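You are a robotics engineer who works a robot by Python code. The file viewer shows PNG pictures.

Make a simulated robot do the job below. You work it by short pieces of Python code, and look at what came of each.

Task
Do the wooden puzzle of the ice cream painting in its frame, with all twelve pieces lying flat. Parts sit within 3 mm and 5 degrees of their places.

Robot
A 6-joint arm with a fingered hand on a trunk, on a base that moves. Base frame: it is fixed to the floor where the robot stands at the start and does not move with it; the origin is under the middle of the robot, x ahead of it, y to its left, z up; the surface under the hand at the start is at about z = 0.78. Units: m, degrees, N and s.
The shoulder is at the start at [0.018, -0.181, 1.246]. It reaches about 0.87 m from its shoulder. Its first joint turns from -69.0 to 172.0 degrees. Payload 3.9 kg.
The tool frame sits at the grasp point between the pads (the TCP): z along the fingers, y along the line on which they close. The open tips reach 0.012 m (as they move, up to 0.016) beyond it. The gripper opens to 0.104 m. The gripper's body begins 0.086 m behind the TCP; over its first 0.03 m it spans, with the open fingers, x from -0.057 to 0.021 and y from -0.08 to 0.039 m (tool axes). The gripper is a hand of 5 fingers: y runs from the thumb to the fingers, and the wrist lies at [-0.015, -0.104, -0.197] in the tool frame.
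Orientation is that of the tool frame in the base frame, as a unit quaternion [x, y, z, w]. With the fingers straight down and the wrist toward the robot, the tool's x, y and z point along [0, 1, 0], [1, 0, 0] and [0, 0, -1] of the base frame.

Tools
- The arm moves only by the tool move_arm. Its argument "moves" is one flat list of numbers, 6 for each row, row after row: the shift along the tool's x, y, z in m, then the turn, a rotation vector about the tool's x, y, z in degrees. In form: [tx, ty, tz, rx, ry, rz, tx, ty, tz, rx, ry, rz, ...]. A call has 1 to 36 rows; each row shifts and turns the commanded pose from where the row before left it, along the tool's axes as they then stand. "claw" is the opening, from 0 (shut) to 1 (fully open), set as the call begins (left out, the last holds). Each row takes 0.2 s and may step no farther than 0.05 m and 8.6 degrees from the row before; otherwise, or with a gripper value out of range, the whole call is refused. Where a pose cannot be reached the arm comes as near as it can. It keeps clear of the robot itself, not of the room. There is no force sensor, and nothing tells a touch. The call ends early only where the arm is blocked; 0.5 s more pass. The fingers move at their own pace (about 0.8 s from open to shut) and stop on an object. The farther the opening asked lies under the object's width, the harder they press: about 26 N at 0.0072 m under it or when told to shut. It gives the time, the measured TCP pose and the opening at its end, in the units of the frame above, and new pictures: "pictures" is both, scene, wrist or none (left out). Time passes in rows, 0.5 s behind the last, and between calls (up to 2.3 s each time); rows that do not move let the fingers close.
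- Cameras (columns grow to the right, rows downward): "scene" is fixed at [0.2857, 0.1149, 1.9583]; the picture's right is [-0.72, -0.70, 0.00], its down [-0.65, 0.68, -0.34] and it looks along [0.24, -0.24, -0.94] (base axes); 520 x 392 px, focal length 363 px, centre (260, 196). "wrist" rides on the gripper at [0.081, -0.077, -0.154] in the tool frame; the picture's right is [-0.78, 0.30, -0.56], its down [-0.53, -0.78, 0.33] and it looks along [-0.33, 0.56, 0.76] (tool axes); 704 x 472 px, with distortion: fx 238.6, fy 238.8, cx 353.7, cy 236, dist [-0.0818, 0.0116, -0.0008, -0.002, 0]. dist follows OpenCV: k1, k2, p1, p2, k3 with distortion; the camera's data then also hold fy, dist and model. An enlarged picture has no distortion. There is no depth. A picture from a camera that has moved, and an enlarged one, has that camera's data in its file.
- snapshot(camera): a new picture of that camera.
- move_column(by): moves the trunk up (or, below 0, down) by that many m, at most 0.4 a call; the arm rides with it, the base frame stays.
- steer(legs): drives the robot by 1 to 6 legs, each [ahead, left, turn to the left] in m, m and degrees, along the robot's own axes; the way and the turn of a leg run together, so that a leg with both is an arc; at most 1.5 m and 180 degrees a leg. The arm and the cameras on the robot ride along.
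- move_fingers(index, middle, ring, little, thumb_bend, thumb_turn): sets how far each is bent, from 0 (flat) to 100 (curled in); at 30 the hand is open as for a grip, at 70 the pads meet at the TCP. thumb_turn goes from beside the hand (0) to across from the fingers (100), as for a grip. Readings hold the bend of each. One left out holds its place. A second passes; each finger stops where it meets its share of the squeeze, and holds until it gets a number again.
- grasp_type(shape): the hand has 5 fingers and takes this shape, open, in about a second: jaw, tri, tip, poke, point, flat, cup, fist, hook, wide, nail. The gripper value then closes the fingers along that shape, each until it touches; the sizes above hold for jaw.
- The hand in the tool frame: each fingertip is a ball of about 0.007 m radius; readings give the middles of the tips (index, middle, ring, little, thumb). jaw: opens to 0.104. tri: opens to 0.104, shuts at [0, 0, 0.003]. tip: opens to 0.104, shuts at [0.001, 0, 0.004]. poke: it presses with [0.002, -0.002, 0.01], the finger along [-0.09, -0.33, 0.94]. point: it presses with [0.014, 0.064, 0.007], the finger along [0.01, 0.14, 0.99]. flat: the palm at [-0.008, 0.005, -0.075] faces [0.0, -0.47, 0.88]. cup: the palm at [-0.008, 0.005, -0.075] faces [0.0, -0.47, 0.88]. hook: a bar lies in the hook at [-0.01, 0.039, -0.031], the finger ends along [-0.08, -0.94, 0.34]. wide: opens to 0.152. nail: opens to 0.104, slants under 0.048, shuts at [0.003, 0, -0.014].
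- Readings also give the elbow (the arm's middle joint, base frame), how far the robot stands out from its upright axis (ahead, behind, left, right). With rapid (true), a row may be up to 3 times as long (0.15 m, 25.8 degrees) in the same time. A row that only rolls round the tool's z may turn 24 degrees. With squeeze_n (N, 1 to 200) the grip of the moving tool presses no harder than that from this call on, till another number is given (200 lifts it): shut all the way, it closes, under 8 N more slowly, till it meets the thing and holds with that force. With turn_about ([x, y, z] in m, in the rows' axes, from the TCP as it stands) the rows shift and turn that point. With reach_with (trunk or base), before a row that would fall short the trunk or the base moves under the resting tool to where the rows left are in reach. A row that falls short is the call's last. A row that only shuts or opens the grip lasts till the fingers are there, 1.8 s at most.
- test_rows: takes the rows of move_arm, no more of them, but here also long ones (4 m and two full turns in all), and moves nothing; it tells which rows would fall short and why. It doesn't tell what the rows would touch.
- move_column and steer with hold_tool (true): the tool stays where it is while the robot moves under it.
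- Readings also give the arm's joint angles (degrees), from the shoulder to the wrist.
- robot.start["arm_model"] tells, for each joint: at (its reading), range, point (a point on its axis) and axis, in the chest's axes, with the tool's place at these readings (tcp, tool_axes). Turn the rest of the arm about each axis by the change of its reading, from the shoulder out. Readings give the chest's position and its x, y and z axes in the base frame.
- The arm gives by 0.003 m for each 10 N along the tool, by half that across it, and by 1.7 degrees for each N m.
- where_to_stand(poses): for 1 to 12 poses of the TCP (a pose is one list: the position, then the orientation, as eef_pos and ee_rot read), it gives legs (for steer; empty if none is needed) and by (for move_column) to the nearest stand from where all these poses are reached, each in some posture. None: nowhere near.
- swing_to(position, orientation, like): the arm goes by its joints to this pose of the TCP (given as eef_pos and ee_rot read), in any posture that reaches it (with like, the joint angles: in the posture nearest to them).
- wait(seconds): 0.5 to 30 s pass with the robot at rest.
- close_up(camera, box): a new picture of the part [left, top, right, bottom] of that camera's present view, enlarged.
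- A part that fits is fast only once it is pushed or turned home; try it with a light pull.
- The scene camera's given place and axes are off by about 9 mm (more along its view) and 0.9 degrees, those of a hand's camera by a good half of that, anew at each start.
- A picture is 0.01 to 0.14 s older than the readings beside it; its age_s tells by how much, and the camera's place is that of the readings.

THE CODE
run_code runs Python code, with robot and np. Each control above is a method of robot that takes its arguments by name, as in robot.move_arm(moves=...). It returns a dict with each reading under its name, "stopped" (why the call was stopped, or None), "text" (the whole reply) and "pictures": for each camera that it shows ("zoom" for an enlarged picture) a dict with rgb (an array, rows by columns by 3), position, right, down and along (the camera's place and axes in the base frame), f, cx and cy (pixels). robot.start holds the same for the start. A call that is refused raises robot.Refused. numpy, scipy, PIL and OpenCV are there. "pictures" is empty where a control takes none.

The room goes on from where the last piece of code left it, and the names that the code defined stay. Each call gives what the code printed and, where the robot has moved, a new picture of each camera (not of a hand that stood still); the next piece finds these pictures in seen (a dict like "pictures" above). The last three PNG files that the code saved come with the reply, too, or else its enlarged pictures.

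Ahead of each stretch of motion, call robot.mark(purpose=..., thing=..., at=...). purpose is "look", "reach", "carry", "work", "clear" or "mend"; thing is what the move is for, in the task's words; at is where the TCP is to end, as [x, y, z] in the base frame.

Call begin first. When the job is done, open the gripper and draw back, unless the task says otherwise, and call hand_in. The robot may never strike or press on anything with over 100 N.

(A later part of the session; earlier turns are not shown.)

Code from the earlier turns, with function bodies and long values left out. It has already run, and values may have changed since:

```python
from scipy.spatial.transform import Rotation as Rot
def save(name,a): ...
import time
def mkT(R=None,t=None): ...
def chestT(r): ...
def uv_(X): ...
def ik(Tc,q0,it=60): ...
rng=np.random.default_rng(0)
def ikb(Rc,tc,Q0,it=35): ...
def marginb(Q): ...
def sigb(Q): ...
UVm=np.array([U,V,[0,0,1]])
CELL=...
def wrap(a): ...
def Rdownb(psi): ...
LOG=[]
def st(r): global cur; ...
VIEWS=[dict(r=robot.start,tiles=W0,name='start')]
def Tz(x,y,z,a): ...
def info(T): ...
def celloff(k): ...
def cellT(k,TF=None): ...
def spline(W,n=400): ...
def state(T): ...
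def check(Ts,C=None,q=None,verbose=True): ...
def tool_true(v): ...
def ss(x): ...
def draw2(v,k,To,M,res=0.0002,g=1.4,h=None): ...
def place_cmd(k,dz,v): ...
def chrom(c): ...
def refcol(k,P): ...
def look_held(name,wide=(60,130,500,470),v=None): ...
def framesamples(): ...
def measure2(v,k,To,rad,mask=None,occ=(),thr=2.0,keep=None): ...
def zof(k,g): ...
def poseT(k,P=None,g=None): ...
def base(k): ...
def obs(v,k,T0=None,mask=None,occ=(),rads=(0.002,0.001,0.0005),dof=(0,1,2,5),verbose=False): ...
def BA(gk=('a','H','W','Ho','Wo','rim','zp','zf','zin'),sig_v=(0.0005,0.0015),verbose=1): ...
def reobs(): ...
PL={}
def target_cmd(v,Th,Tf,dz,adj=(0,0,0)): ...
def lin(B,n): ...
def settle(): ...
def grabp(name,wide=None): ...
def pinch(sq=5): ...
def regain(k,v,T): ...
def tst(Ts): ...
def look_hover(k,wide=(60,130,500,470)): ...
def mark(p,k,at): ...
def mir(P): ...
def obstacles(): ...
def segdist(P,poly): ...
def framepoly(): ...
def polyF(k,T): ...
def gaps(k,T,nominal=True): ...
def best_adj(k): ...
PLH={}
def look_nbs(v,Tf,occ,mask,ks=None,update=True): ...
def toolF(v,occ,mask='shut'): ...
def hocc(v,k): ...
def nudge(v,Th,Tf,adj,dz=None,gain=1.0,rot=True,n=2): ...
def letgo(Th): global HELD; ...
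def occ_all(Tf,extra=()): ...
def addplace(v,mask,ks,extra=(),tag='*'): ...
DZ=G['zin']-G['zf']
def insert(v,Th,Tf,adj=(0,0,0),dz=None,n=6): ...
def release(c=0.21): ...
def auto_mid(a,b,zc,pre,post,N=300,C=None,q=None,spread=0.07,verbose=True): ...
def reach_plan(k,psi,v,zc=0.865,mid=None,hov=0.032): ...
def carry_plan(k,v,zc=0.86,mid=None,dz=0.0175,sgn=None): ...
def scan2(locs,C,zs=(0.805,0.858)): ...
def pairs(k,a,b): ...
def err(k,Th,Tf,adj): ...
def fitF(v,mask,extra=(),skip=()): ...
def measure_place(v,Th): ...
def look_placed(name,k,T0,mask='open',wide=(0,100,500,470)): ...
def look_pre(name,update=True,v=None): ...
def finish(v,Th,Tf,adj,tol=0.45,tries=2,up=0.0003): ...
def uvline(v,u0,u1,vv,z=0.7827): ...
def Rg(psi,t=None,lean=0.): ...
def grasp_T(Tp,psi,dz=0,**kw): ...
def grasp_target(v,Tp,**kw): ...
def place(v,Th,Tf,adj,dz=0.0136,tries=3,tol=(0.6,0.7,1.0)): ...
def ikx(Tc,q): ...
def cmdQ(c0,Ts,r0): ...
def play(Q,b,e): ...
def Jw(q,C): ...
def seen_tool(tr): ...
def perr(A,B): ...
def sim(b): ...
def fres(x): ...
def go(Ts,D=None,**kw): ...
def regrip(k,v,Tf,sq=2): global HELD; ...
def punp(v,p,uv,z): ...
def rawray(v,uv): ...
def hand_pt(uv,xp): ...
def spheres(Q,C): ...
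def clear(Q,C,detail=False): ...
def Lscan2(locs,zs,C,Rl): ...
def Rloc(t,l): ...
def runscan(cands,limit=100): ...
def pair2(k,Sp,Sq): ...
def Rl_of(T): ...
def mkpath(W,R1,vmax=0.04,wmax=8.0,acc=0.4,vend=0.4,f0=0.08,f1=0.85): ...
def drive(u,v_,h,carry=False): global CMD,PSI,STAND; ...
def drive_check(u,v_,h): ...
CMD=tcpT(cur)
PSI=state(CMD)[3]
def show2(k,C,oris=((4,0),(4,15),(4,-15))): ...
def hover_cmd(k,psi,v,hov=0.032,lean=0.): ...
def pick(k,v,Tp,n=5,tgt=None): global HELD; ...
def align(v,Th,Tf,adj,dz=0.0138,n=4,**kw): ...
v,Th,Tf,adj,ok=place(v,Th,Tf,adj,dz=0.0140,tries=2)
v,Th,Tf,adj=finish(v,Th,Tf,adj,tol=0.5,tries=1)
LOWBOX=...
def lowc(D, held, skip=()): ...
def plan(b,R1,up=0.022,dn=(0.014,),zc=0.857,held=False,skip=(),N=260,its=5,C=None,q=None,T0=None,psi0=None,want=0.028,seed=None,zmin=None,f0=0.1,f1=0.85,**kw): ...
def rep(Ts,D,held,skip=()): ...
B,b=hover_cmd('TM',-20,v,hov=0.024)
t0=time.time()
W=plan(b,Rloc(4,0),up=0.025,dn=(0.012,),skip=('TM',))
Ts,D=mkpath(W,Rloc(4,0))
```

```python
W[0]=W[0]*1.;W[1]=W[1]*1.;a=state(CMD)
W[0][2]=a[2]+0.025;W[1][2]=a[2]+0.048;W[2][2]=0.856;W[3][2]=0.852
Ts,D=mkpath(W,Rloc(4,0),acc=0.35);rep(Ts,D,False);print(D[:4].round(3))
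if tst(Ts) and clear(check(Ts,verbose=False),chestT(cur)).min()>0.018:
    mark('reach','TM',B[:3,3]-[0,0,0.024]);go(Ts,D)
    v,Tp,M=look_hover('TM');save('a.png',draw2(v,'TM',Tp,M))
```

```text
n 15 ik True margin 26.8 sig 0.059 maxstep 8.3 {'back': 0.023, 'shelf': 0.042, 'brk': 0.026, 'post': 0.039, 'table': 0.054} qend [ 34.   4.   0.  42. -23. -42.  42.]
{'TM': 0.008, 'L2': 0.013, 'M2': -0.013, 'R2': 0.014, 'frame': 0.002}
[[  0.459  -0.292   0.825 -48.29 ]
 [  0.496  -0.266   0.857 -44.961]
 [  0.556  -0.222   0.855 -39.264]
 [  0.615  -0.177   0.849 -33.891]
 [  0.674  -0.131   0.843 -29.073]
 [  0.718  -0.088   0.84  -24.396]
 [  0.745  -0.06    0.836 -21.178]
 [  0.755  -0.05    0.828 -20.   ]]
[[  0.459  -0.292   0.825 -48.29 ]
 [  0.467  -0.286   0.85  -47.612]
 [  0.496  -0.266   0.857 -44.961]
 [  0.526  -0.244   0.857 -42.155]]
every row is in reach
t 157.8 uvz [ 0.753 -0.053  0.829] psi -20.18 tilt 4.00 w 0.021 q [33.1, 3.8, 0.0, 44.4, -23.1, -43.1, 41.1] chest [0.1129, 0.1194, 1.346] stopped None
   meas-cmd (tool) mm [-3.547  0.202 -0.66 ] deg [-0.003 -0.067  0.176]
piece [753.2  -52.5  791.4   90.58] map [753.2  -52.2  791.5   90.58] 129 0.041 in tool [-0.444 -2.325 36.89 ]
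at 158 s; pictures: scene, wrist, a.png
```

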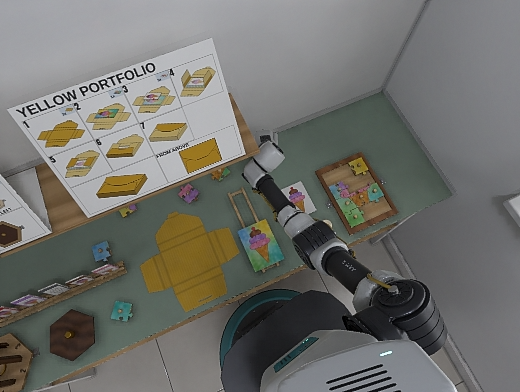

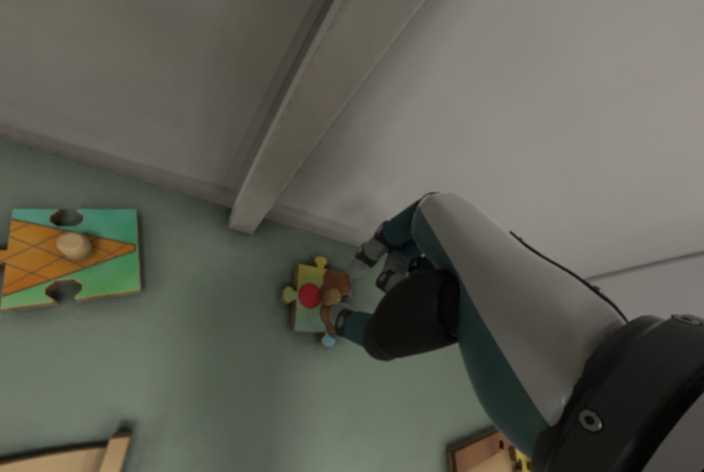

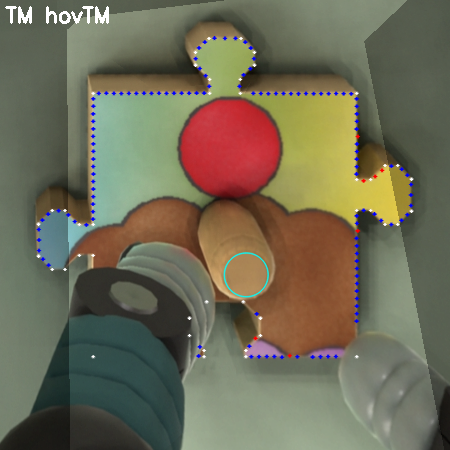

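```python
vb=grabp('BMfromTM',(0,180,230,340));T,M_=obs(vb,'BM',poseT('BM'),verbose=True);print(info(poseT('BM')))
def pinch(sq=2.5):
    r=st(robot.move_arm(moves=[0]*6,claw=0,squeeze_n=sq));print(r['bend'],np.array(r['fingertips'])[[0,4]].ravel()*1000);return r
v,Th,M=pick('TM',v,Tp,n=4);save('a.png',draw2(v,'TM',Th,M));save('b.png',v['tiles'][0]['rgb'])
```

```text
BMfromTM BM [759.4  107.3  790.6  109.09] 138 0.02
[759.3  107.4  791.5  109.07]
t 159.0 uvz [ 0.755 -0.053  0.803] psi -20.18 tilt 3.75 w 0.021 q [35.7, 3.9, 0.0, 34.4, -26.7, -36.3, 45.7] chest [0.113, 0.1194, 1.346] stopped None
   meas-cmd (tool) mm [-1.817 -0.247  1.022] deg [ 0.358 -0.19   0.176]
at: knob in tool [-0.148 -0.981  2.857] [np.int64(99), np.int64(99)] 0.039
t 160.1 uvz [ 0.755 -0.053  0.803] psi -20.18 tilt 3.75 w 0.0044 q [35.7, 3.9, 0.0, 34.4, -26.7, -36.3, 45.7] chest [0.1129, 0.1195, 1.346] stopped None
[66.0, 95.0, 97.0, 98.0, 67.0, 100.0] [  0.9   8.5   4.6   0.2 -14.3   4.5]
held [752.4  -52.1  791.1   89.97] tilt [-0.16  -0.211] 113 0.04 sd [0.112 0.065 0.188 0.187 0.135 0.095] 
 slip [ 0.288  0.641 -0.042] [-0.14  -0.2   -0.443] in tool [-0.09  -2.322 12.33 ] axis [-0.323  3.79 ]
at 160 s; pictures: scene, wrist, a.png, b.png
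```

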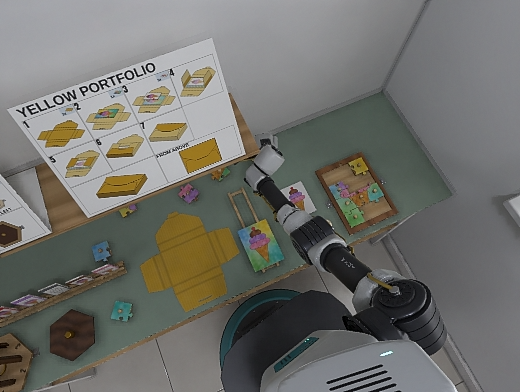

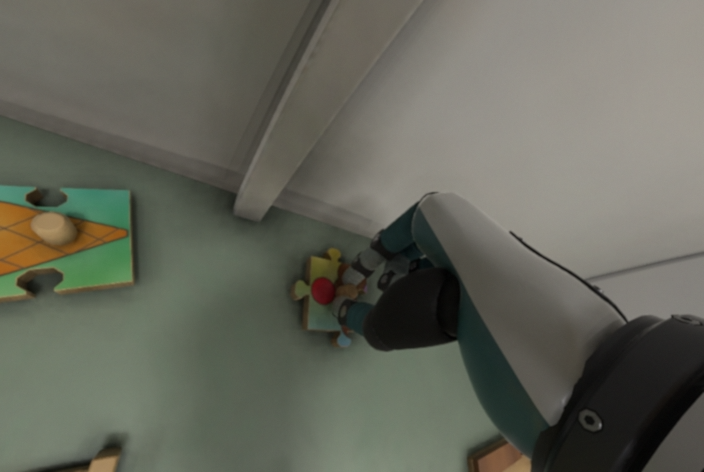

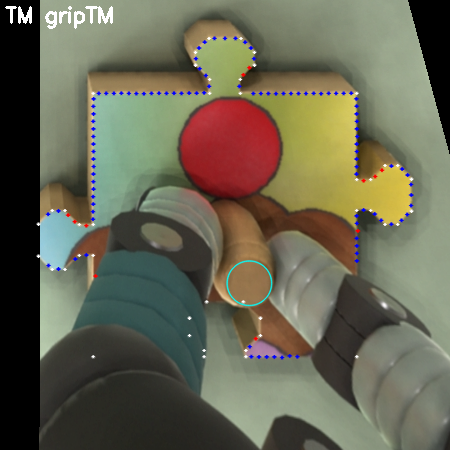

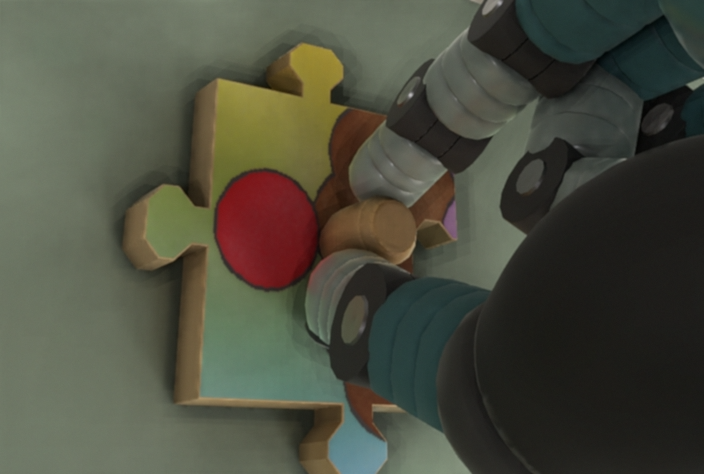

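```python
def carry2(k,v,sgn=None,dz=0.0165,up=0.02,dn=(0.026,0.012),zc=0.855,acc=0.35,vend=0.3,**kw):
    B=place_cmd(k,dz,v);b=state(B);a=state(CMD);a[3]=PSI+wrap(a[3]-PSI);d=wrap(b[3]-a[3])
    if sgn and np.sign(d)!=sgn:d+=360*sgn
    b[3]=a[3]+d;W=plan(b,Rl_of(B),up=up,dn=dn,zc=zc,held=True,**kw)
    Ts,D=mkpath(W,Rl_of(B),acc=acc,vend=vend);rep(Ts,D,True);return Ts,D,B
Ts,D,B=carry2('TM',v);print(D[:3].round(3),D[-4:].round(3));tst(Ts)
```

```text
plan cost 1.94 margin 21.0 clear 0.022 sig 0.050 low 0.019 len 14.5
n 20 ik True margin 21.1 sig 0.047 maxstep 5.9 {'back': 0.023, 'shelf': 0.047, 'brk': 0.033, 'post': 0.039, 'table': 0.045} qend [ 24.  20.   0.  50. -19. -91. 112.]
{'TR': 0.008, 'frame': 0.002}
[[   0.755   -0.052    0.816  -20.2  ]
 [   0.74    -0.082    0.832  -30.055]
 [   0.719   -0.12     0.836  -42.744]
 [   0.696   -0.157    0.841  -55.409]
 [   0.669   -0.19     0.847  -68.065]
 [   0.642   -0.222    0.851  -80.952]
 [   0.613   -0.251    0.851  -92.92 ]
 [   0.59    -0.272    0.849 -102.167]
 [   0.572   -0.287    0.844 -108.649]
 [   0.566   -0.293    0.829 -110.998]]
[[  0.755  -0.052   0.816 -20.2  ]
 [  0.749  -0.063   0.828 -23.892]
 [  0.74   -0.082   0.832 -30.055]] [[   0.572   -0.287    0.844 -108.649]
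 [   0.567   -0.292    0.837 -110.571]
 [   0.566   -0.293    0.829 -110.998]
 [   0.566   -0.293    0.824 -111.01 ]]
every row is in reach
at 160 s; pictures: scene, wrist
```

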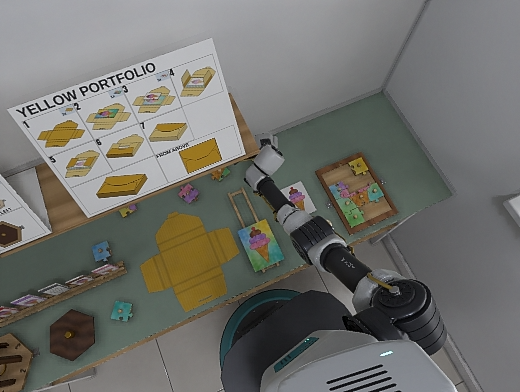

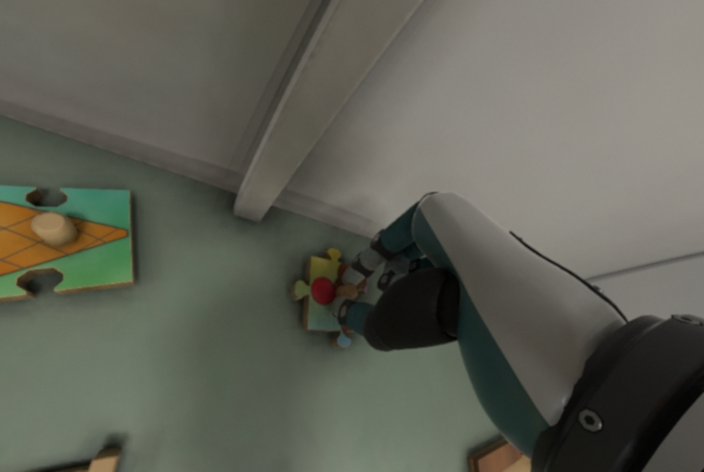

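```python
mark('carry','TM',B[:3,3]-[0,0,0.0132]);go(Ts,D)
v,Th,Tf,adj=look_pre('preTM');print(err('TM',Th,Tf,adj))
```

```text
t 164.5 uvz [ 0.565 -0.294  0.824] psi -110.87 tilt 3.69 w 0.0043 q [23.5, 20.3, 0.0, 51.3, -19.3, -91.5, 112.0] chest [0.1112, 0.1179, 1.3475] stopped None
   meas-cmd (tool) mm [-0.188  1.433  0.374] deg [ 0.112  0.021 -0.143]
held [ 564.3  -293.7   810.7    -0.58] tilt [-2.38   0.854] 117 0.033 sd [0.091 0.046 0.155 0.187 0.128 0.1  ] 
 slip [-0.061 -0.341 -0.062] [-2.429  0.922  0.08 ] in tool [-0.029 -1.986 12.415] axis [-0.302  1.194]
   F scores [8364, 5950, 5475, 4360, 2403] frame [ 483.5  -292.5   794.     -1.04] [ 0.024 -0.074] 202 0.016 sd [0.038 0.041 0.06 ]
PIECE in cell: mm [ 0.143  0.27  16.632] deg [-2.403  0.928  0.451]
   TR [-0.37 -0.3   0.05] 95 0.029;   L1 [0.4  0.46 0.42] 99 0.036;   L2 [0.17 0.46 0.72] 91 0.079;   BL [-0.46 -0.35 -0.4 ] 55 0.02;
aim [-0.05  -0.124 -0.086] gaps there {'F': 0.84, 'TR': 0.84} now {'F': 0.87, 'TR': 0.49}
(array([0.109, 0.171, 0.537]), array([-2.403,  0.928]), np.float64(16.631751128319383))
at 164 s; pictures: scene, wrist, a.png
```

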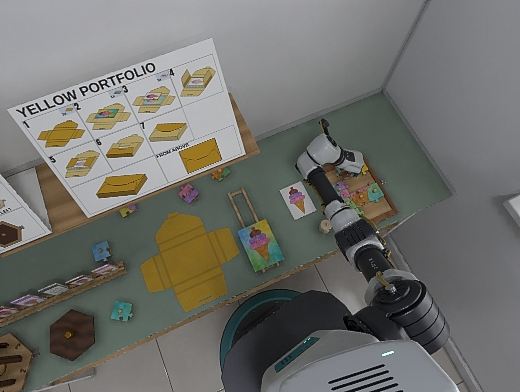

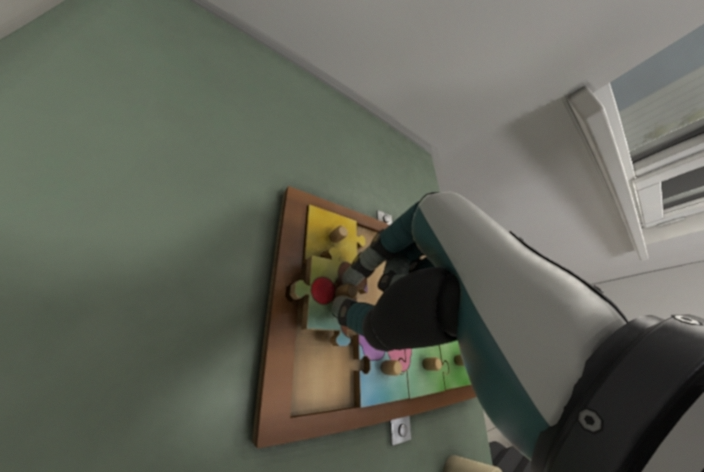

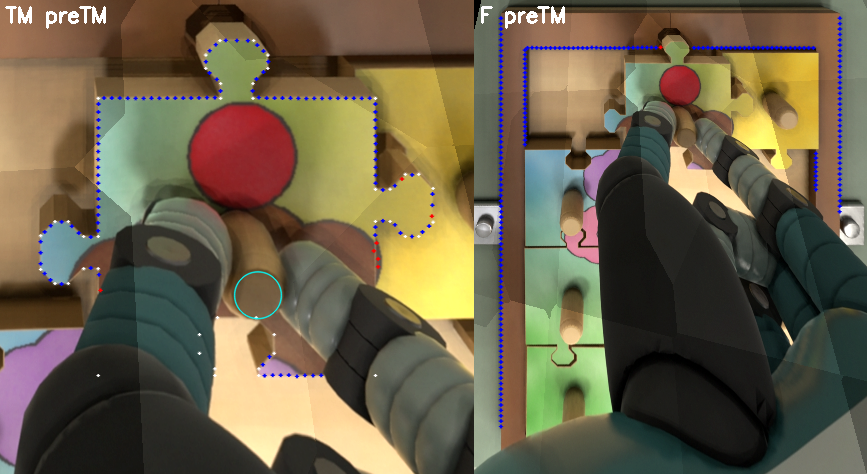

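```python
v,Th,Tf,adj,ok=place(v,Th,Tf,adj,dz=0.0136,tries=2)
print(ok,err('TM',Th,Tf,adj))
```

```text
ERR [0.109 0.171 0.537] [-2.403  0.928] 16.63
t 165.5 uvz [ 0.564 -0.295  0.821] psi -111.56 tilt 1.40 w 0.0043 q [23.0, 21.2, 0.0, 52.2, -16.1, -91.3, 112.0] chest [0.111, 0.1178, 1.3475] stopped None
   meas-cmd (tool) mm [-1.642  1.45   0.22 ] deg [-0.142 -0.044 -0.011]
held [ 564.7  -294.6   807.8    -1.08] tilt [-0.261  0.125] 118 0.034 sd [0.09  0.045 0.153 0.174 0.127 0.09 ] 
 slip [-0.016 -0.024 -0.038] [-0.099  0.038  0.034] in tool [-0.035 -1.959 12.453] axis [-0.301  1.088]
   F scores [8585, 5852, 5377, 2748, 2465] frame [ 484.4  -293.    794.1    -0.98] [ 0.032 -0.02 ] 201 0.012 sd [0.036 0.045 0.056]
PIECE in cell: mm [-0.412 -0.159 13.684] deg [-0.293  0.146 -0.1  ]
   TR [-0.37 -0.29  0.03] 94 0.025;   L1 [0.43 0.48 0.39] 96 0.032;   L2 [0.2  0.48 0.71] 90 0.08;   BL [-0.43 -0.31 -0.46] 52 0.023;
aim [-0.073 -0.104 -0.115] gaps there {'F': 0.83, 'TR': 0.84} now {'F': 0.51, 'TR': 0.78}
ERR [-0.353 -0.082  0.015] [-0.293  0.146] 13.68
t 166.6 uvz [ 0.565 -0.294  0.81 ] psi -111.56 tilt 1.40 w 0.0043 q [23.8, 20.7, 0.0, 49.1, -16.7, -89.1, 112.7] chest [0.1111, 0.1178, 1.3475] stopped None
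   meas-cmd (tool) mm [-1.068  0.993 -0.057] deg [-0.142 -0.044 -0.011]
held [ 566.2  -293.6   798.4    -1.15] tilt [-0.215 -0.147] 118 0.038 sd [0.09  0.045 0.15  0.178 0.126 0.087] 
 slip [ 0.155 -0.022  0.177] [-0.05  -0.322 -0.032] in tool [ 0.117 -1.989 12.275] axis [-0.62   1.153]
   F scores [8612, 6012, 5620, 3177, 1660] frame [ 485.6  -292.1   794.9    -1.03] [0.051 0.001] 195 0.012 sd [0.036 0.045 0.055]
PIECE in cell: mm [-0.05   0.028  3.449] deg [-0.266 -0.148 -0.114]
   TR [-0.38 -0.32  0.04] 114 0.031;   L1 [0.34 0.47 0.38] 93 0.047;   L2 [0.08 0.48 0.72] 90 0.098;
aim [-0.098 -0.076 -0.16 ] gaps there {'F': 0.81, 'TR': 0.84} now {'F': 0.93, 'TR': 0.72}
True (array([0.061, 0.079, 0.046]), array([-0.266, -0.148]), np.float64(3.448663238016847))
at 167 s; pictures: scene, wrist, a.png
```

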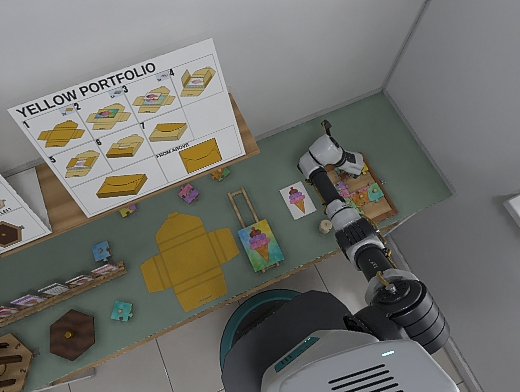

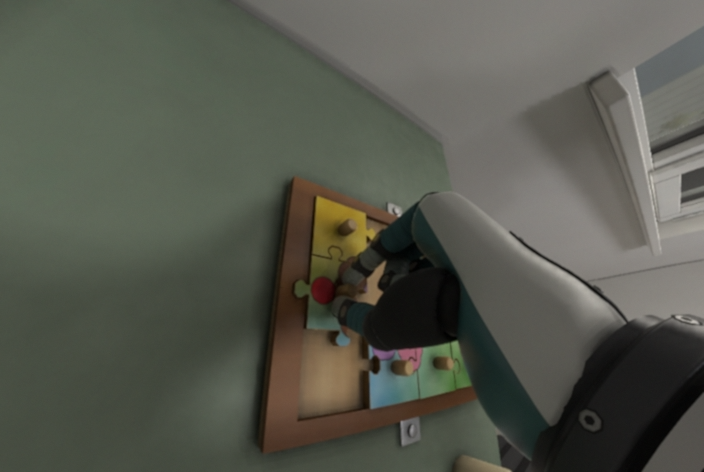

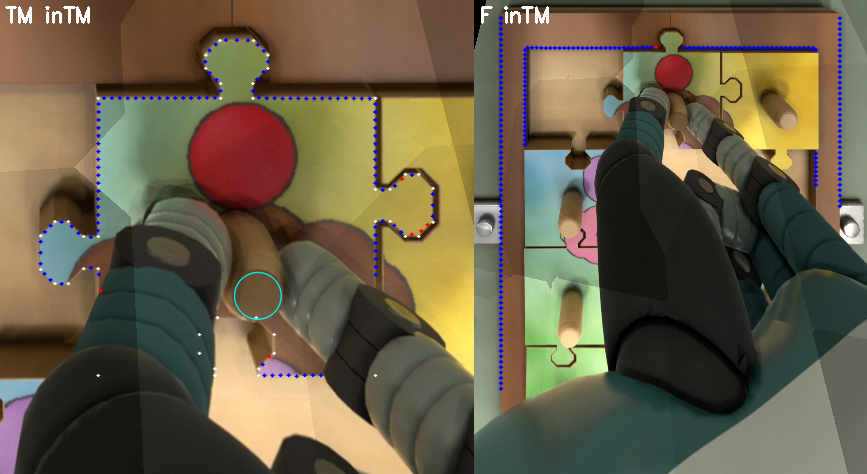

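```python
for r in LOG[-40:]:
    print(r['time'],r['gripper_width'],r['bend'][0],r['bend'][4],(np.array(r['fingertips'])[[0,4]].ravel()*1000).round(1))
X=np.linalg.inv(Th)@tool_true(v)
for p in ([0,-0.0185,0.004],[0.001,0.0165,0.004]):print((X@np.r_[p,1])[:3]*1000)
```

```text
95.9 0.0082 66.0 65.0 [  1.3  10.1   4.2   1.  -12.5   1.7]
96.9 0.0082 66.0 65.0 [  1.3  10.1   4.2   1.  -12.5   1.7]
98.2 0.0067 66.0 66.0 [  0.9   9.9   5.    0.8 -11.9   2.2]
98.8 0.0066 66.0 66.0 [  1.7  10.1   3.9   0.8 -11.9   2.2]
100.2 0.022 61.0 62.0 [ -0.3  17.8   4.    0.8 -19.6   2.7]
107.2 0.022 61.0 62.0 [ -0.3  17.8   4.    0.8 -19.6   2.7]
108.7 0.022 61.0 62.0 [ -0.3  17.8   4.    0.8 -19.6   2.7]
109.4 0.022 61.0 62.0 [ -0.3  17.8   4.    0.8 -19.6   2.7]
110.8 0.0079 66.0 66.0 [  1.4  11.1   3.7   0.1 -11.9   3.5]
119.1 0.008 67.0 67.0 [  0.5  10.2   4.4   2.4 -11.9   3.1]
120.3 0.0078 67.0 67.0 [  0.5  10.2   4.4   0.7 -12.6   3.6]
121.0 0.0077 67.0 67.0 [  0.5  10.2   4.4   0.7 -12.6   3.6]
121.5 0.0077 67.0 67.0 [  0.5  10.2   4.4   0.7 -12.6   3.6]
122.8 0.0078 67.0 67.0 [  0.5  10.2   4.4   0.7 -12.6   3.6]
123.5 0.0077 67.0 67.0 [  0.5  10.2   4.4   0.4 -12.3   2.5]
124.9 0.0217 61.0 62.0 [ -0.2  17.8   3.5   0.6 -18.8   2.6]
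126.0 0.0098 67.0 66.0 [  1.1  10.1   4.    0.2 -13.4   3.5]
126.8 0.0099 67.0 66.0 [  1.1  10.1   4.    0.2 -13.4   3.5]
127.4 0.0099 67.0 65.0 [  1.1  10.1   4.    0.2 -13.4   3.5]
128.5 0.0211 61.0 61.0 [  0.2  18.1   3.4   0.4 -18.8   3.2]
130.7 0.0212 61.0 61.0 [  0.2  18.1   3.4   0.4 -18.8   3.2]
132.7 0.0212 61.0 61.0 [  0.2  18.1   3.4   0.4 -18.8   3.2]
139.7 0.0212 61.0 61.0 [  0.2  18.1   3.4   0.4 -18.8   3.2]
141.2 0.0212 61.0 61.0 [  0.2  18.1   3.4   0.4 -18.8   3.2]
142.0 0.0212 61.0 61.0 [  0.2  18.1   3.4   0.4 -18.8   3.2]
142.7 0.0212 61.0 61.0 [  0.2  18.1   3.4   0.4 -18.8   3.2]
143.9 0.0066 68.0 65.0 [  0.    8.2   4.2   0.2 -14.    1.8]
147.3 0.006 67.0 66.0 [  0.    8.2   4.2   0.2 -14.    1.8]
148.4 0.0051 66.0 65.0 [  0.6   9.2   4.8   0.2 -14.    1.8]
149.3 0.0058 66.0 65.0 [  0.6   9.2   4.8   0.2 -14.    1.8]
150.1 0.0058 66.0 65.0 [  0.6   9.2   4.8   0.2 -14.    1.8]
151.6 0.0058 66.0 65.0 [  0.6   9.2   4.8   0.2 -14.    1.8]
152.3 0.0058 66.0 65.0 [  0.6   9.2   4.8   0.2 -14.    1.8]
153.7 0.0213 60.0 61.0 [  0.2  18.    4.1   0.8 -18.8   3.2]
157.8 0.021 61.0 61.0 [  0.2  18.    4.1   0.8 -18.8   3.2]
159.0 0.021 61.0 61.0 [  0.2  18.    4.1   0.8 -18.8   3.2]
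160.1 0.0044 66.0 67.0 [  0.9   8.5   4.6   0.2 -14.3   4.5]
164.5 0.0043 66.0 67.0 [  0.9   8.5   4.6   0.2 -14.3   4.5]
165.5 0.0043 66.0 67.0 [  0.9   8.5   4.6   0.2 -14.3   4.5]
166.6 0.0043 66.0 67.0 [  0.9   8.5   4.6   0.2 -14.3   4.5]
[ 5.764 15.646  7.942]
[ -5.448 -17.517   8.636]
at 167 s; pictures: none, as the robot has not moved
```

```python
v=letgo(Th);print(PLH['TM']);save('b.png',v['tiles'][0]['rgb'])
C=chestT(cur);Ci=np.linalg.inv(C)
def detail(k,psi,lean,C,hov=(0,0.024),t=4,q0=None,place=False):
    Ci=np.linalg.inv(C);q=np.array([30,5,0,40,-20,-40,40-psi*0.9]) if q0 is None else q0;out=[]
    for h in hov:
        T=grasp_T(cellT(k)@mkT(t=[0,0,DZ]) if place else poseT(k),psi,h,t=t,lean=lean);q,ok=ik(Ci@T,q);Q=q[None]
        out.append('%s m%.0f s%.3f %s'%('ok' if ok else 'NO',marginb(Q)[0],sigb(Q)[0],{a:round(float(x[0]),3) for a,x in clear(Q,C,True).items() if x[0]<0.04}))
    print(k,psi,lean,' | '.join(out),q.round(0))
for lean in (-8,-12,-15,-20):
    for psi in (20,30,40):detail('BM',psi,lean,C)
```

```text
t 168.0 uvz [ 0.564 -0.294  0.81 ] psi -111.56 tilt 1.40 w 0.0196 q [23.7, 20.7, 0.0, 49.2, -16.7, -89.1, 112.7] chest [0.1111, 0.1179, 1.3475] stopped None
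   F scores [8656, 5991, 5614, 2249, 1531] free fit [-0.492  0.277  3.307] [-0.339 -0.186 -0.366] 0.038 | flat fit [-0.496  0.27 ] -0.47 0.048 114
[(array([-0.496,  0.27 , -0.468]), 114)]
BM 20 -8 ok m17 s0.030 {'back': 0.025, 'post': 0.026} | ok m16 s0.052 {'back': 0.025, 'shelf': 0.035, 'brk': 0.02, 'post': 0.026} [ 39.  -7.   0.  37. -11. -35.  -4.]
BM 30 -8 ok m19 s0.032 {'back': 0.022, 'post': 0.028} | ok m18 s0.058 {'back': 0.022, 'shelf': 0.028, 'brk': 0.02, 'post': 0.028} [ 40.  -5.   0.  39.   4. -38. -23.]
BM 40 -8 ok m20 s0.017 {'back': 0.02, 'shelf': 0.036, 'brk': 0.036, 'post': 0.029} | ok m20 s0.049 {'back': 0.02, 'shelf': 0.016, 'brk': 0.014, 'post': 0.029} [ 42.  -3.   0.  38.  17. -41. -40.]
BM 20 -12 ok m16 s0.025 {'back': 0.026, 'post': 0.031} | ok m15 s0.046 {'back': 0.026, 'shelf': 0.035, 'brk': 0.025, 'post': 0.031} [ 39.  -8.   0.  36. -19. -34.   1.]
BM 30 -12 ok m17 s0.036 {'back': 0.026, 'post': 0.032} | ok m17 s0.057 {'back': 0.026, 'shelf': 0.037, 'brk': 0.021, 'post': 0.032} [ 38.  -6.   0.  40.  -4. -36. -20.]
BM 40 -12 ok m19 s0.034 {'back': 0.024, 'post': 0.035} | ok m19 s0.059 {'back': 0.024, 'shelf': 0.022, 'brk': 0.022, 'post': 0.035} [ 39.  -4.   0.  41.  11. -39. -38.]
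BM 20 -15 ok m15 s0.022 {'back': 0.026, 'post': 0.035} | ok m15 s0.042 {'back': 0.026, 'shelf': 0.035, 'brk': 0.03, 'post': 0.035} [ 39.  -8.   0.  35. -26. -33.   5.]
BM 30 -15 ok m16 s0.034 {'back': 0.028, 'post': 0.036} | ok m16 s0.053 {'back': 0.028, 'shelf': 0.039, 'brk': 0.024, 'post': 0.036} [ 38.  -7.   0.  40.  -9. -34. -17.]
BM 40 -15 ok m18 s0.041 {'back': 0.027, 'post': 0.038} | ok m18 s0.064 {'back': 0.027, 'shelf': 0.028, 'brk': 0.024, 'post': 0.038} [ 38.  -5.   0.  42.   6. -38. -36.]
BM 20 -20 ok m14 s0.016 {'back': 0.027} | ok m14 s0.037 {'back': 0.027, 'shelf': 0.036} [ 39.  -9.   0.  31. -38. -31.  13.]
BM 30 -20 ok m15 s0.027 {'back': 0.032} | ok m15 s0.045 {'back': 0.032, 'brk': 0.032} [ 37.  -8.   0.  38. -20. -31. -11.]
BM 40 -20 ok m17 s0.043 {'back': 0.032} | ok m16 s0.057 {'back': 0.032, 'brk': 0.028} [ 36.  -7.   0.  43.  -2. -34. -33.]
at 168 s; pictures: scene, wrist, b.png
```

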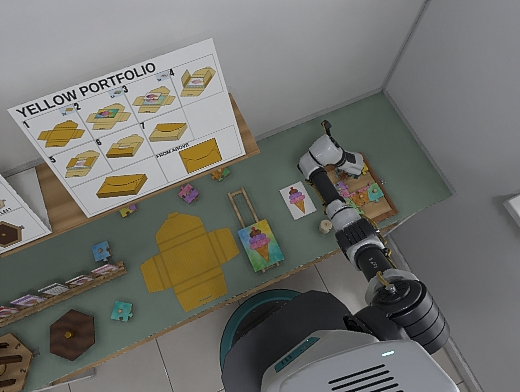

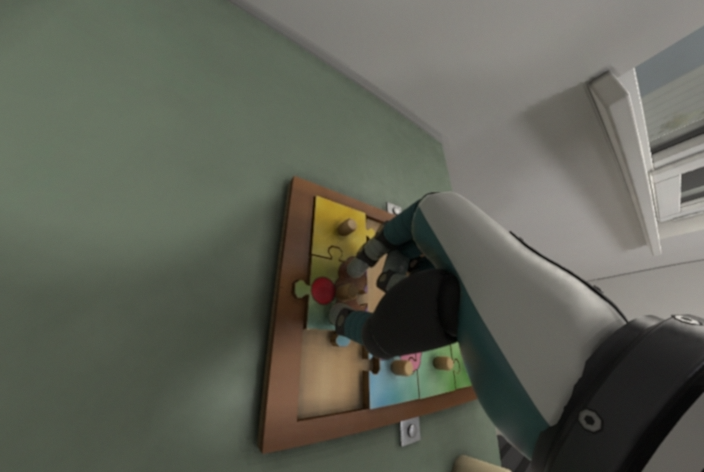

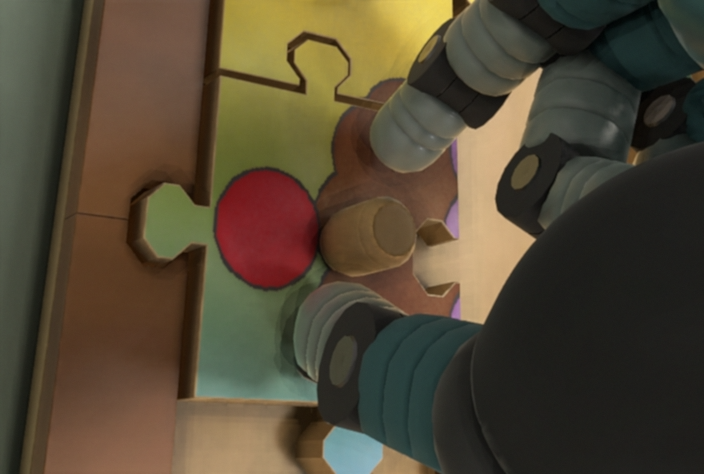

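```python
def room():
    for k in CELL:
        if k not in PL:
            ad=best_adj(k);print(k,(np.array(ad)*[1000,1000,1]).round(2),gaps(k,mkT(t=celloff(k))@Tz(ad[0],ad[1],0,ad[2]),False))
room()
B,b=hover_cmd('BM',40,v,hov=0.022,lean=-15)
W=plan(b,Rloc(4,-15),up=0.032,dn=(0.007,),zc=0.845,skip=('BM',),its=7,f0=0.15,f1=0.75)
Ts,D=mkpath(W,Rloc(4,-15),f0=0.15,f1=0.75,acc=0.35);rep(Ts,D,False);tst(Ts)
Q=check(Ts);cl=clear(Q,chestT(cur),True);print({k:x.round(3)[-12:] for k,x in cl.items() if x.min()<0.04})
```

```text
TL [ 0.24  0.27 -0.21] {'F': 0.86, 'L1': 0.61, 'TM': 0.69}
M1 [ 0.03  0.25 -0.2 ] {'F': 44.02, 'TM': 0.45, 'L1': 0.51, 'M2': 0.53}
R1 [-0.13  0.09 -0.37] {'F': 1.14, 'TR': 0.75, 'R2': 0.7}
BM [-0.23 -0.38  0.15] {'F': 0.93, 'M2': 0.65, 'BL': 0.72}
BR [-0.21 -0.05  0.08] {'F': 0.98, 'R2': 0.93}
plan cost 3.48 margin 10.8 clear 0.021 sig 0.061 low 0.015 len 24.6
n 29 ik True margin 10.9 sig 0.061 maxstep 7.8 {'back': 0.026, 'shelf': 0.022, 'brk': 0.021, 'post': 0.039, 'table': 0.052} qend [ 39.  -5.   0.  40.   6. -37. -36.]
{'TM': -0.016, 'TR': 0.014, 'BM': 0.007, 'easel': 0.014, 'frame': -0.0}
[[   0.566   -0.294    0.822 -111.503]
 [   0.572   -0.272    0.849 -101.8  ]
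 [   0.581   -0.242    0.851  -87.42 ]
 [   0.592   -0.217    0.851  -72.756]
 [   0.604   -0.195    0.851  -57.852]
 [   0.617   -0.177    0.852  -42.854]
 [   0.632   -0.155    0.852  -28.038]
 [   0.647   -0.126    0.853  -13.827]
 [   0.663   -0.083    0.853   -1.267]
 [   0.679   -0.022    0.853    8.106]
 [   0.694    0.047    0.851   15.018]
 [   0.713    0.115    0.848   21.656]
 [   0.739    0.138    0.84    31.272]
 [   0.755    0.12     0.833   37.79 ]
 [   0.76     0.11     0.826   40.   ]]
every row is in reach
n 29 ik True margin 10.9 sig 0.061 maxstep 7.8 {'back': 0.026, 'shelf': 0.022, 'brk': 0.021, 'post': 0.039, 'table': 0.052} qend [ 39.  -5.   0.  40.   6. -37. -36.]
{'back': array([0.106, 0.101, 0.095, 0.089, 0.082, 0.074, 0.063, 0.049, 0.039, 0.032, 0.028, 0.026]), 'shelf': array([0.051, 0.039, 0.031, 0.027, 0.024, 0.022, 0.022, 0.027, 0.03 , 0.029, 0.029, 0.031]), 'brk': array([0.054, 0.043, 0.033, 0.028, 0.025, 0.031, 0.035, 0.028, 0.022, 0.021, 0.024, 0.027]), 'post': array([0.083, 0.067, 0.06 , 0.06 , 0.057, 0.067, 0.077, 0.071, 0.06 , 0.05 , 0.042, 0.039])}
at 168 s; pictures: scene, wrist
```

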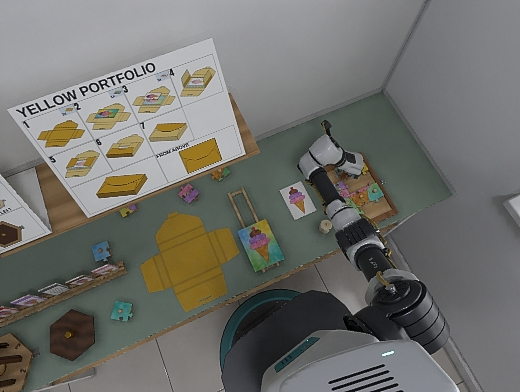

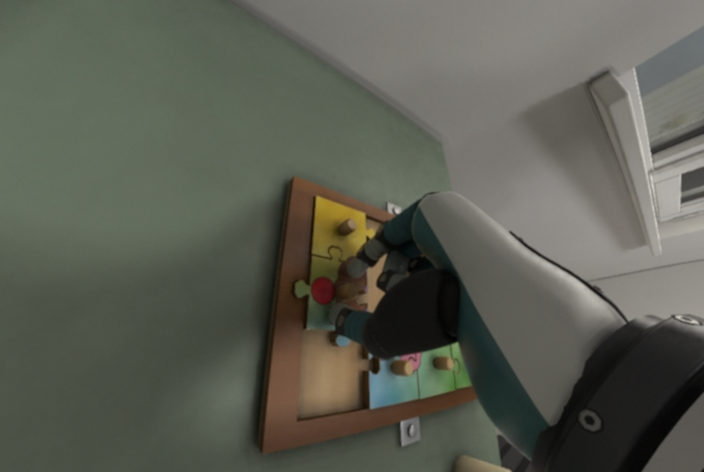

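```python
a=state(CMD);a[3]=PSI;print(a,b)
def tryW(W,R1,held=False,skip=(),**kw):
    Ts,D=mkpath(W,R1,**kw);Q=check(Ts);Df=np.concatenate([np.linspace(x,y,5) for x,y in zip([state(CMD)]+list(D[:-1]),D)])
    print('   ',{k:round(float(x.min()),3) for k,x in lowc(Df,held,skip).items() if x.min()<0.02});return Ts,D,Q
for m3 in ((0.73,0.03,0.83,22),(0.725,0.04,0.83,22),(0.73,0.05,0.83,18)):
    W=[a+[0,0,0.024,0],a+[0,0,0.044,2],(0.60,-0.225,0.852,-75),(0.665,-0.12,0.845,-20),m3,(b[0]-0.004,b[1]-0.006,b[2]+0.006,38),b]
    Ts,D,Q=tryW(W,Rloc(4,-15),f0=0.15,f1=0.8,acc=0.35)
cl=clear(Q,chestT(cur),True);print({k:x.round(3)[-12:] for k,x in cl.items() if x.min()<0.04});print(D.round(3))
```

```text
[   0.566   -0.294    0.81  -111.01 ] [ 0.76   0.11   0.826 40.   ]
n 27 ik True margin 18.0 sig 0.061 maxstep 7.4 {'back': 0.026, 'shelf': 0.03, 'brk': 0.02, 'post': 0.015, 'table': 0.052} qend [ 39.  -5.   0.  40.   6. -37. -36.]
    {'TM': -0.016, 'TR': 0.014, 'BM': 0.007, 'easel': 0.01, 'frame': -0.0}
n 27 ik True margin 18.0 sig 0.061 maxstep 7.4 {'back': 0.026, 'shelf': 0.03, 'brk': 0.02, 'post': 0.018, 'table': 0.052} qend [ 39.  -5.   0.  40.   6. -37. -36.]
    {'TM': -0.016, 'TR': 0.014, 'BM': 0.007, 'easel': 0.005, 'frame': -0.0}
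n 27 ik True margin 18.0 sig 0.061 maxstep 7.5 {'back': 0.026, 'shelf': 0.03, 'brk': 0.019, 'post': 0.017, 'table': 0.052} qend [ 39.  -5.   0.  40.   6. -37. -36.]
    {'TM': -0.016, 'TR': 0.014, 'BM': 0.007, 'easel': 0.006, 'frame': -0.0}
{'back': array([0.091, 0.083, 0.075, 0.068, 0.061, 0.055, 0.049, 0.042, 0.036, 0.031, 0.028, 0.026]), 'shelf': array([0.043, 0.037, 0.033, 0.031, 0.032, 0.033, 0.035, 0.037, 0.034, 0.031, 0.03 , 0.031]), 'brk': array([0.042, 0.034, 0.027, 0.023, 0.021, 0.02 , 0.019, 0.019, 0.021, 0.023, 0.025, 0.027]), 'post': array([0.082, 0.061, 0.043, 0.033, 0.026, 0.024, 0.017, 0.02 , 0.026, 0.032, 0.037, 0.039])}
[[   0.566   -0.294    0.822 -111.166]
 [   0.568   -0.29     0.843 -108.005]
 [   0.574   -0.277    0.85  -101.004]
 [   0.581   -0.263    0.852  -93.811]
 [   0.589   -0.249    0.852  -86.632]
 [   0.596   -0.235    0.852  -79.461]
 [   0.604   -0.221    0.851  -72.293]
 [   0.612   -0.207    0.85   -65.128]
 [   0.621   -0.192    0.85   -57.985]
 [   0.629   -0.178    0.849  -50.885]
 [   0.638   -0.163    0.848  -43.847]
 [   0.646   -0.146    0.847  -36.896]
 [   0.655   -0.129    0.845  -30.06 ]
 [   0.664   -0.111    0.844  -23.377]
 [   0.673   -0.091    0.842  -16.89 ]
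 [   0.683   -0.069    0.84   -10.591]
 [   0.692   -0.047    0.839   -4.447]
 [   0.702   -0.023    0.837    1.588]
 [   0.711    0.       0.835    7.573]
 [   0.721    0.024    0.834   13.585]
 [   0.73     0.046    0.833   19.693]
 [   0.739    0.065    0.832   25.31 ]
 [   0.746    0.081    0.831   30.122]
 [   0.751    0.093    0.831   34.061]
 [   0.756    0.101    0.829   37.07 ]
 [   0.759    0.107    0.828   39.084]
 [   0.76     0.11     0.826   40.   ]]
at 168 s; pictures: none, as the robot has not moved
```

```python
W=[a+[0,0,0.024,0],a+[0,0,0.044,2],(0.60,-0.225,0.852,-75),(0.66,-0.12,0.843,-20),(0.712,0.05,0.832,18),(b[0]-0.008,b[1]-0.004,b[2]+0.005,37),b]
Ts,D,Q=tryW(W,Rloc(4,-15),f0=0.15,f1=0.78,acc=0.35)
if tst(Ts) and clear(Q,chestT(cur)).min()>0.017:
    mark('reach','BM',B[:3,3]-[0,0,0.022]);go(Ts,D,claw=0.22)
    v,Tp,M=look_hover('BM');save('a.png',draw2(v,'BM',Tp,M))
```

```text
n 27 ik True margin 17.6 sig 0.061 maxstep 7.3 {'back': 0.026, 'shelf': 0.031, 'brk': 0.02, 'post': 0.026, 'table': 0.052} qend [ 39.  -5.   0.  40.   6. -37. -36.]
    {'TM': -0.016, 'TR': 0.014, 'BM': 0.007, 'easel': 0.004, 'frame': -0.0}
every row is in reach
t 173.8 uvz [0.76  0.109 0.825] psi 40.01 tilt 15.31 w 0.0195 q [37.8, -4.9, 0.0, 42.3, 6.0, -37.7, -36.4] chest [0.1126, 0.1205, 1.3477] stopped None
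   meas-cmd (tool) mm [-0.068 -1.145  1.469] deg [-0.061  0.223  0.008]
piece [760.4 107.9 791.9 109. ] map [759.3  107.4  791.5  109.07] 143 0.029 in tool [ 8.088 -3.325 33.918]
at 174 s; pictures: scene, wrist, a.png
```

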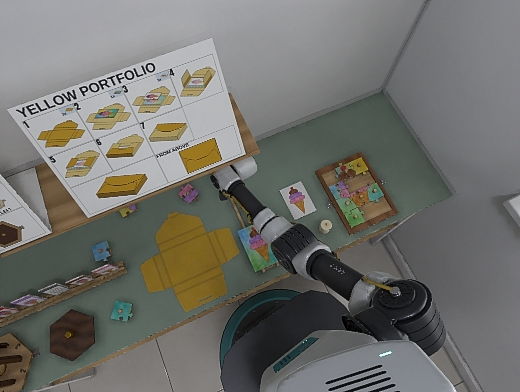

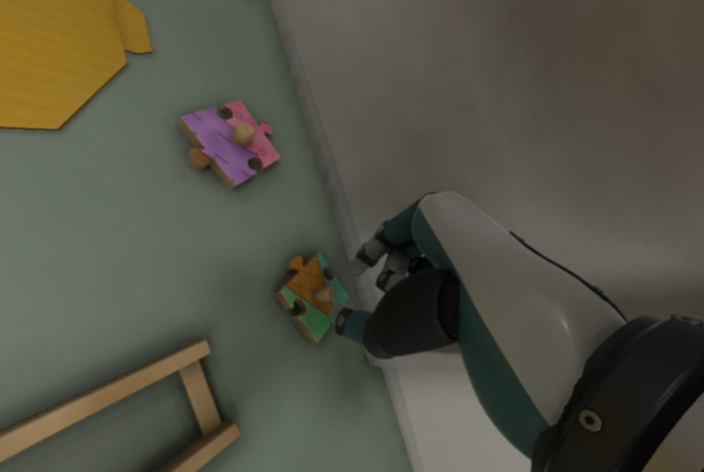

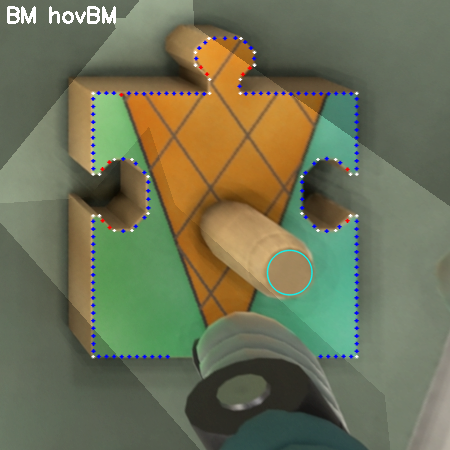

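```python
vb=grabp('M1fromBM',(160,80,300,200));T,M_=obs(vb,'M1',poseT('M1'),verbose=True,rads=(0.003,0.002,0.001,0.0005));print(info(poseT('M1')));TM1=T.copy()
v,Th,M=pick('BM',v,Tp,n=4,tgt=lambda v,Tp:grasp_target(v,Tp,lean=-15));save('a.png',draw2(v,'BM',Th,M));save('b.png',v['tiles'][0]['rgb'])
```

```text
M1fromBM M1 [ 730.6   239.7   792.   -153.82] 171 0.035
[ 729.8  238.7  791.5 -153.8]
t 175.0 uvz [0.76  0.107 0.805] psi 39.91 tilt 15.34 w 0.0195 q [40.7, -4.7, 0.0, 33.1, 7.5, -31.4, -37.7] chest [0.1127, 0.1204, 1.3477] stopped None
   meas-cmd (tool) mm [-1.902 -1.75  -0.832] deg [0.067 0.274 0.08 ]
at: knob in tool [ 0.676 -0.933  3.954] [np.int64(116), np.int64(53)] 0.027
t 176.1 uvz [0.76  0.107 0.805] psi 39.91 tilt 15.34 w 0.0073 q [40.7, -4.7, 0.0, 33.0, 7.5, -31.3, -37.8] chest [0.1127, 0.1204, 1.3477] stopped None
[66.0, 95.0, 97.0, 98.0, 67.0, 100.0] [  1.5  10.8   3.6  -0.7 -12.    2.7]
held [760.2  108.6  790.7  113.31] tilt [-0.779 -0.486] 124 0.03 sd [0.093 0.113 0.145 0.09  0.091 0.071] 
 slip [ 0.28  -1.36   1.397] [-0.796 -0.466  4.213] in tool [ 2.547 -0.127 11.919] axis [-14.812   3.073]
at 176 s; pictures: scene, wrist, a.png, b.png
```

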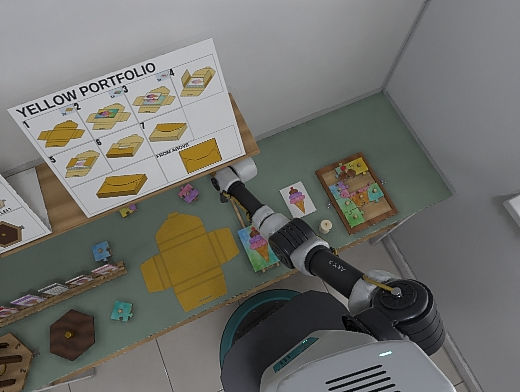

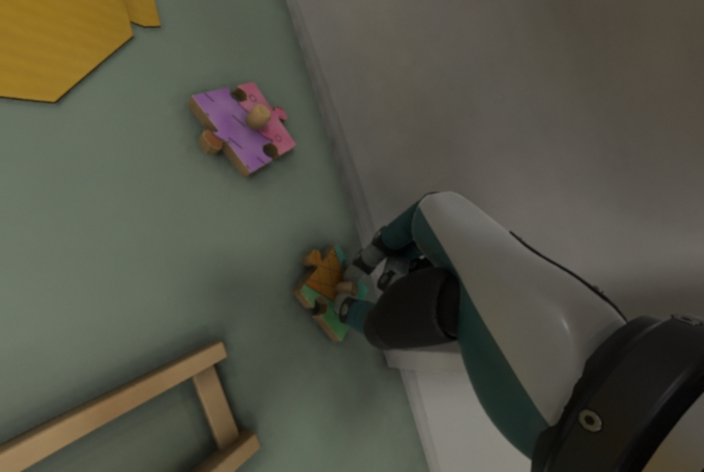

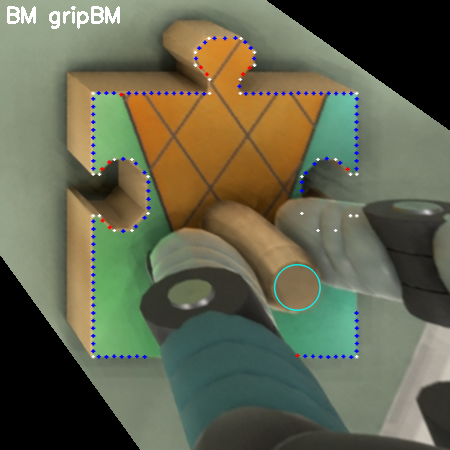

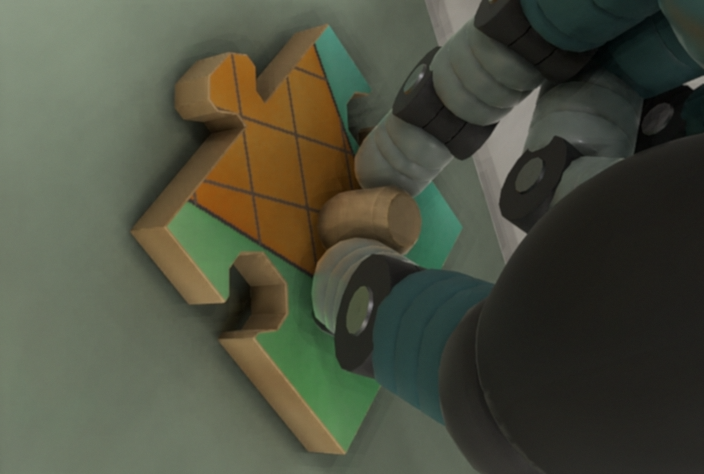

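```python
vh=[x for x in VIEWS if x['name']=='hovBM'][-1]
def rayw(v,uv):
    o=rawray(v,uv);return o
print(rawray(vh,(207,341)))
```

```text
(array([ 0.641, -0.087,  0.944]), array([ 0.222, -0.364, -1.201]))
at 176 s; pictures: none, as the robot has not moved
```

```python
def tri2(r1,r2):
    A=np.zeros((3,3));b_=np.zeros(3)
    for o,d in (r1,r2):
        d=d/np.linalg.norm(d);P=np.eye(3)-np.outer(d,d);A+=P;b_+=P@o
    return np.linalg.solve(A,b_)
for p1,p2 in (((206,340),(222,342)),((234,420),(253,431))):
    print(uv_(tri2(rawray(vh,p1),rawray(v,p2))),[uv_(o+d*(z-o[2])/d[2]).round(3) for o,d in [rawray(v,p2)] for z in (0.79,0.80)])
B=place_cmd('BM',0.0165,v);b=state(B);a=state(CMD);a[3]=PSI+wrap(a[3]-PSI);print(a,b,np.degrees(Rot.from_matrix(Rl_of(B)).as_rotvec()))
LOWBOX['post']=([0.792,0.008],[0.9,0.04],1.2)
W=[a+[0,0,0.012,0],a+[-0.004,-0.002,0.023,-1],(0.722,0.05,0.83,20),(0.70,-0.06,0.838,0),(0.60,-0.18,0.858,-35),(0.47,-0.27,0.858,-62),b+[0,0,0.03,0],b+[0,0,0.012,0],b]
Ts,D,Q=tryW(W,Rl_of(B),held=True,acc=0.35,vend=0.3);print(D.round(3));tst(Ts)
```

```text
[0.679 0.111 0.768] [array([0.671, 0.116, 0.79 ]), array([0.668, 0.119, 0.8  ])]
[0.675 0.059 0.776] [array([0.67 , 0.067, 0.79 ]), array([0.667, 0.074, 0.8  ])]
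[ 0.761  0.11   0.804 40.   ] [  0.405  -0.288   0.824 -74.346] [ -3.057 -15.001   0.403]
n 26 ik True margin 18.1 sig 0.045 maxstep 9.0 {'back': 0.027, 'shelf': 0.035, 'brk': 0.023, 'post': 0.022, 'table': 0.046} qend [-16.  27.   0.  96. -14. -91.  86.]
    {'L1': 0.019, 'L2': 0.015, 'M2': 0.004, 'BL': 0.005, 'easel': -0.002, 'frame': 0.002}
[[  0.759   0.108   0.816  39.575]
 [  0.751   0.097   0.826  35.492]
 [  0.739   0.077   0.828  29.291]
 [  0.729   0.055   0.83   23.162]
 [  0.721   0.03    0.832  17.33 ]
 [  0.713   0.004   0.834  11.75 ]
 [  0.704  -0.023   0.836   6.232]
 [  0.694  -0.048   0.838   0.656]
 [  0.681  -0.072   0.841  -5.02 ]
 [  0.667  -0.094   0.844 -10.766]
 [  0.651  -0.116   0.847 -16.525]
 [  0.634  -0.136   0.85  -22.26 ]
 [  0.615  -0.156   0.853 -27.939]
 [  0.596  -0.175   0.855 -33.531]
 [  0.574  -0.193   0.856 -39.002]
 [  0.552  -0.211   0.857 -44.361]
 [  0.528  -0.228   0.858 -49.628]
 [  0.504  -0.244   0.858 -54.791]
 [  0.481  -0.258   0.857 -59.492]
 [  0.46   -0.269   0.857 -63.669]
 [  0.442  -0.277   0.856 -67.313]
 [  0.426  -0.282   0.853 -70.395]
 [  0.413  -0.286   0.849 -72.829]
 [  0.407  -0.288   0.839 -74.145]
 [  0.405  -0.288   0.829 -74.34 ]
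 [  0.405  -0.288   0.824 -74.346]]
every row is in reach
at 176 s; pictures: scene, wrist
```

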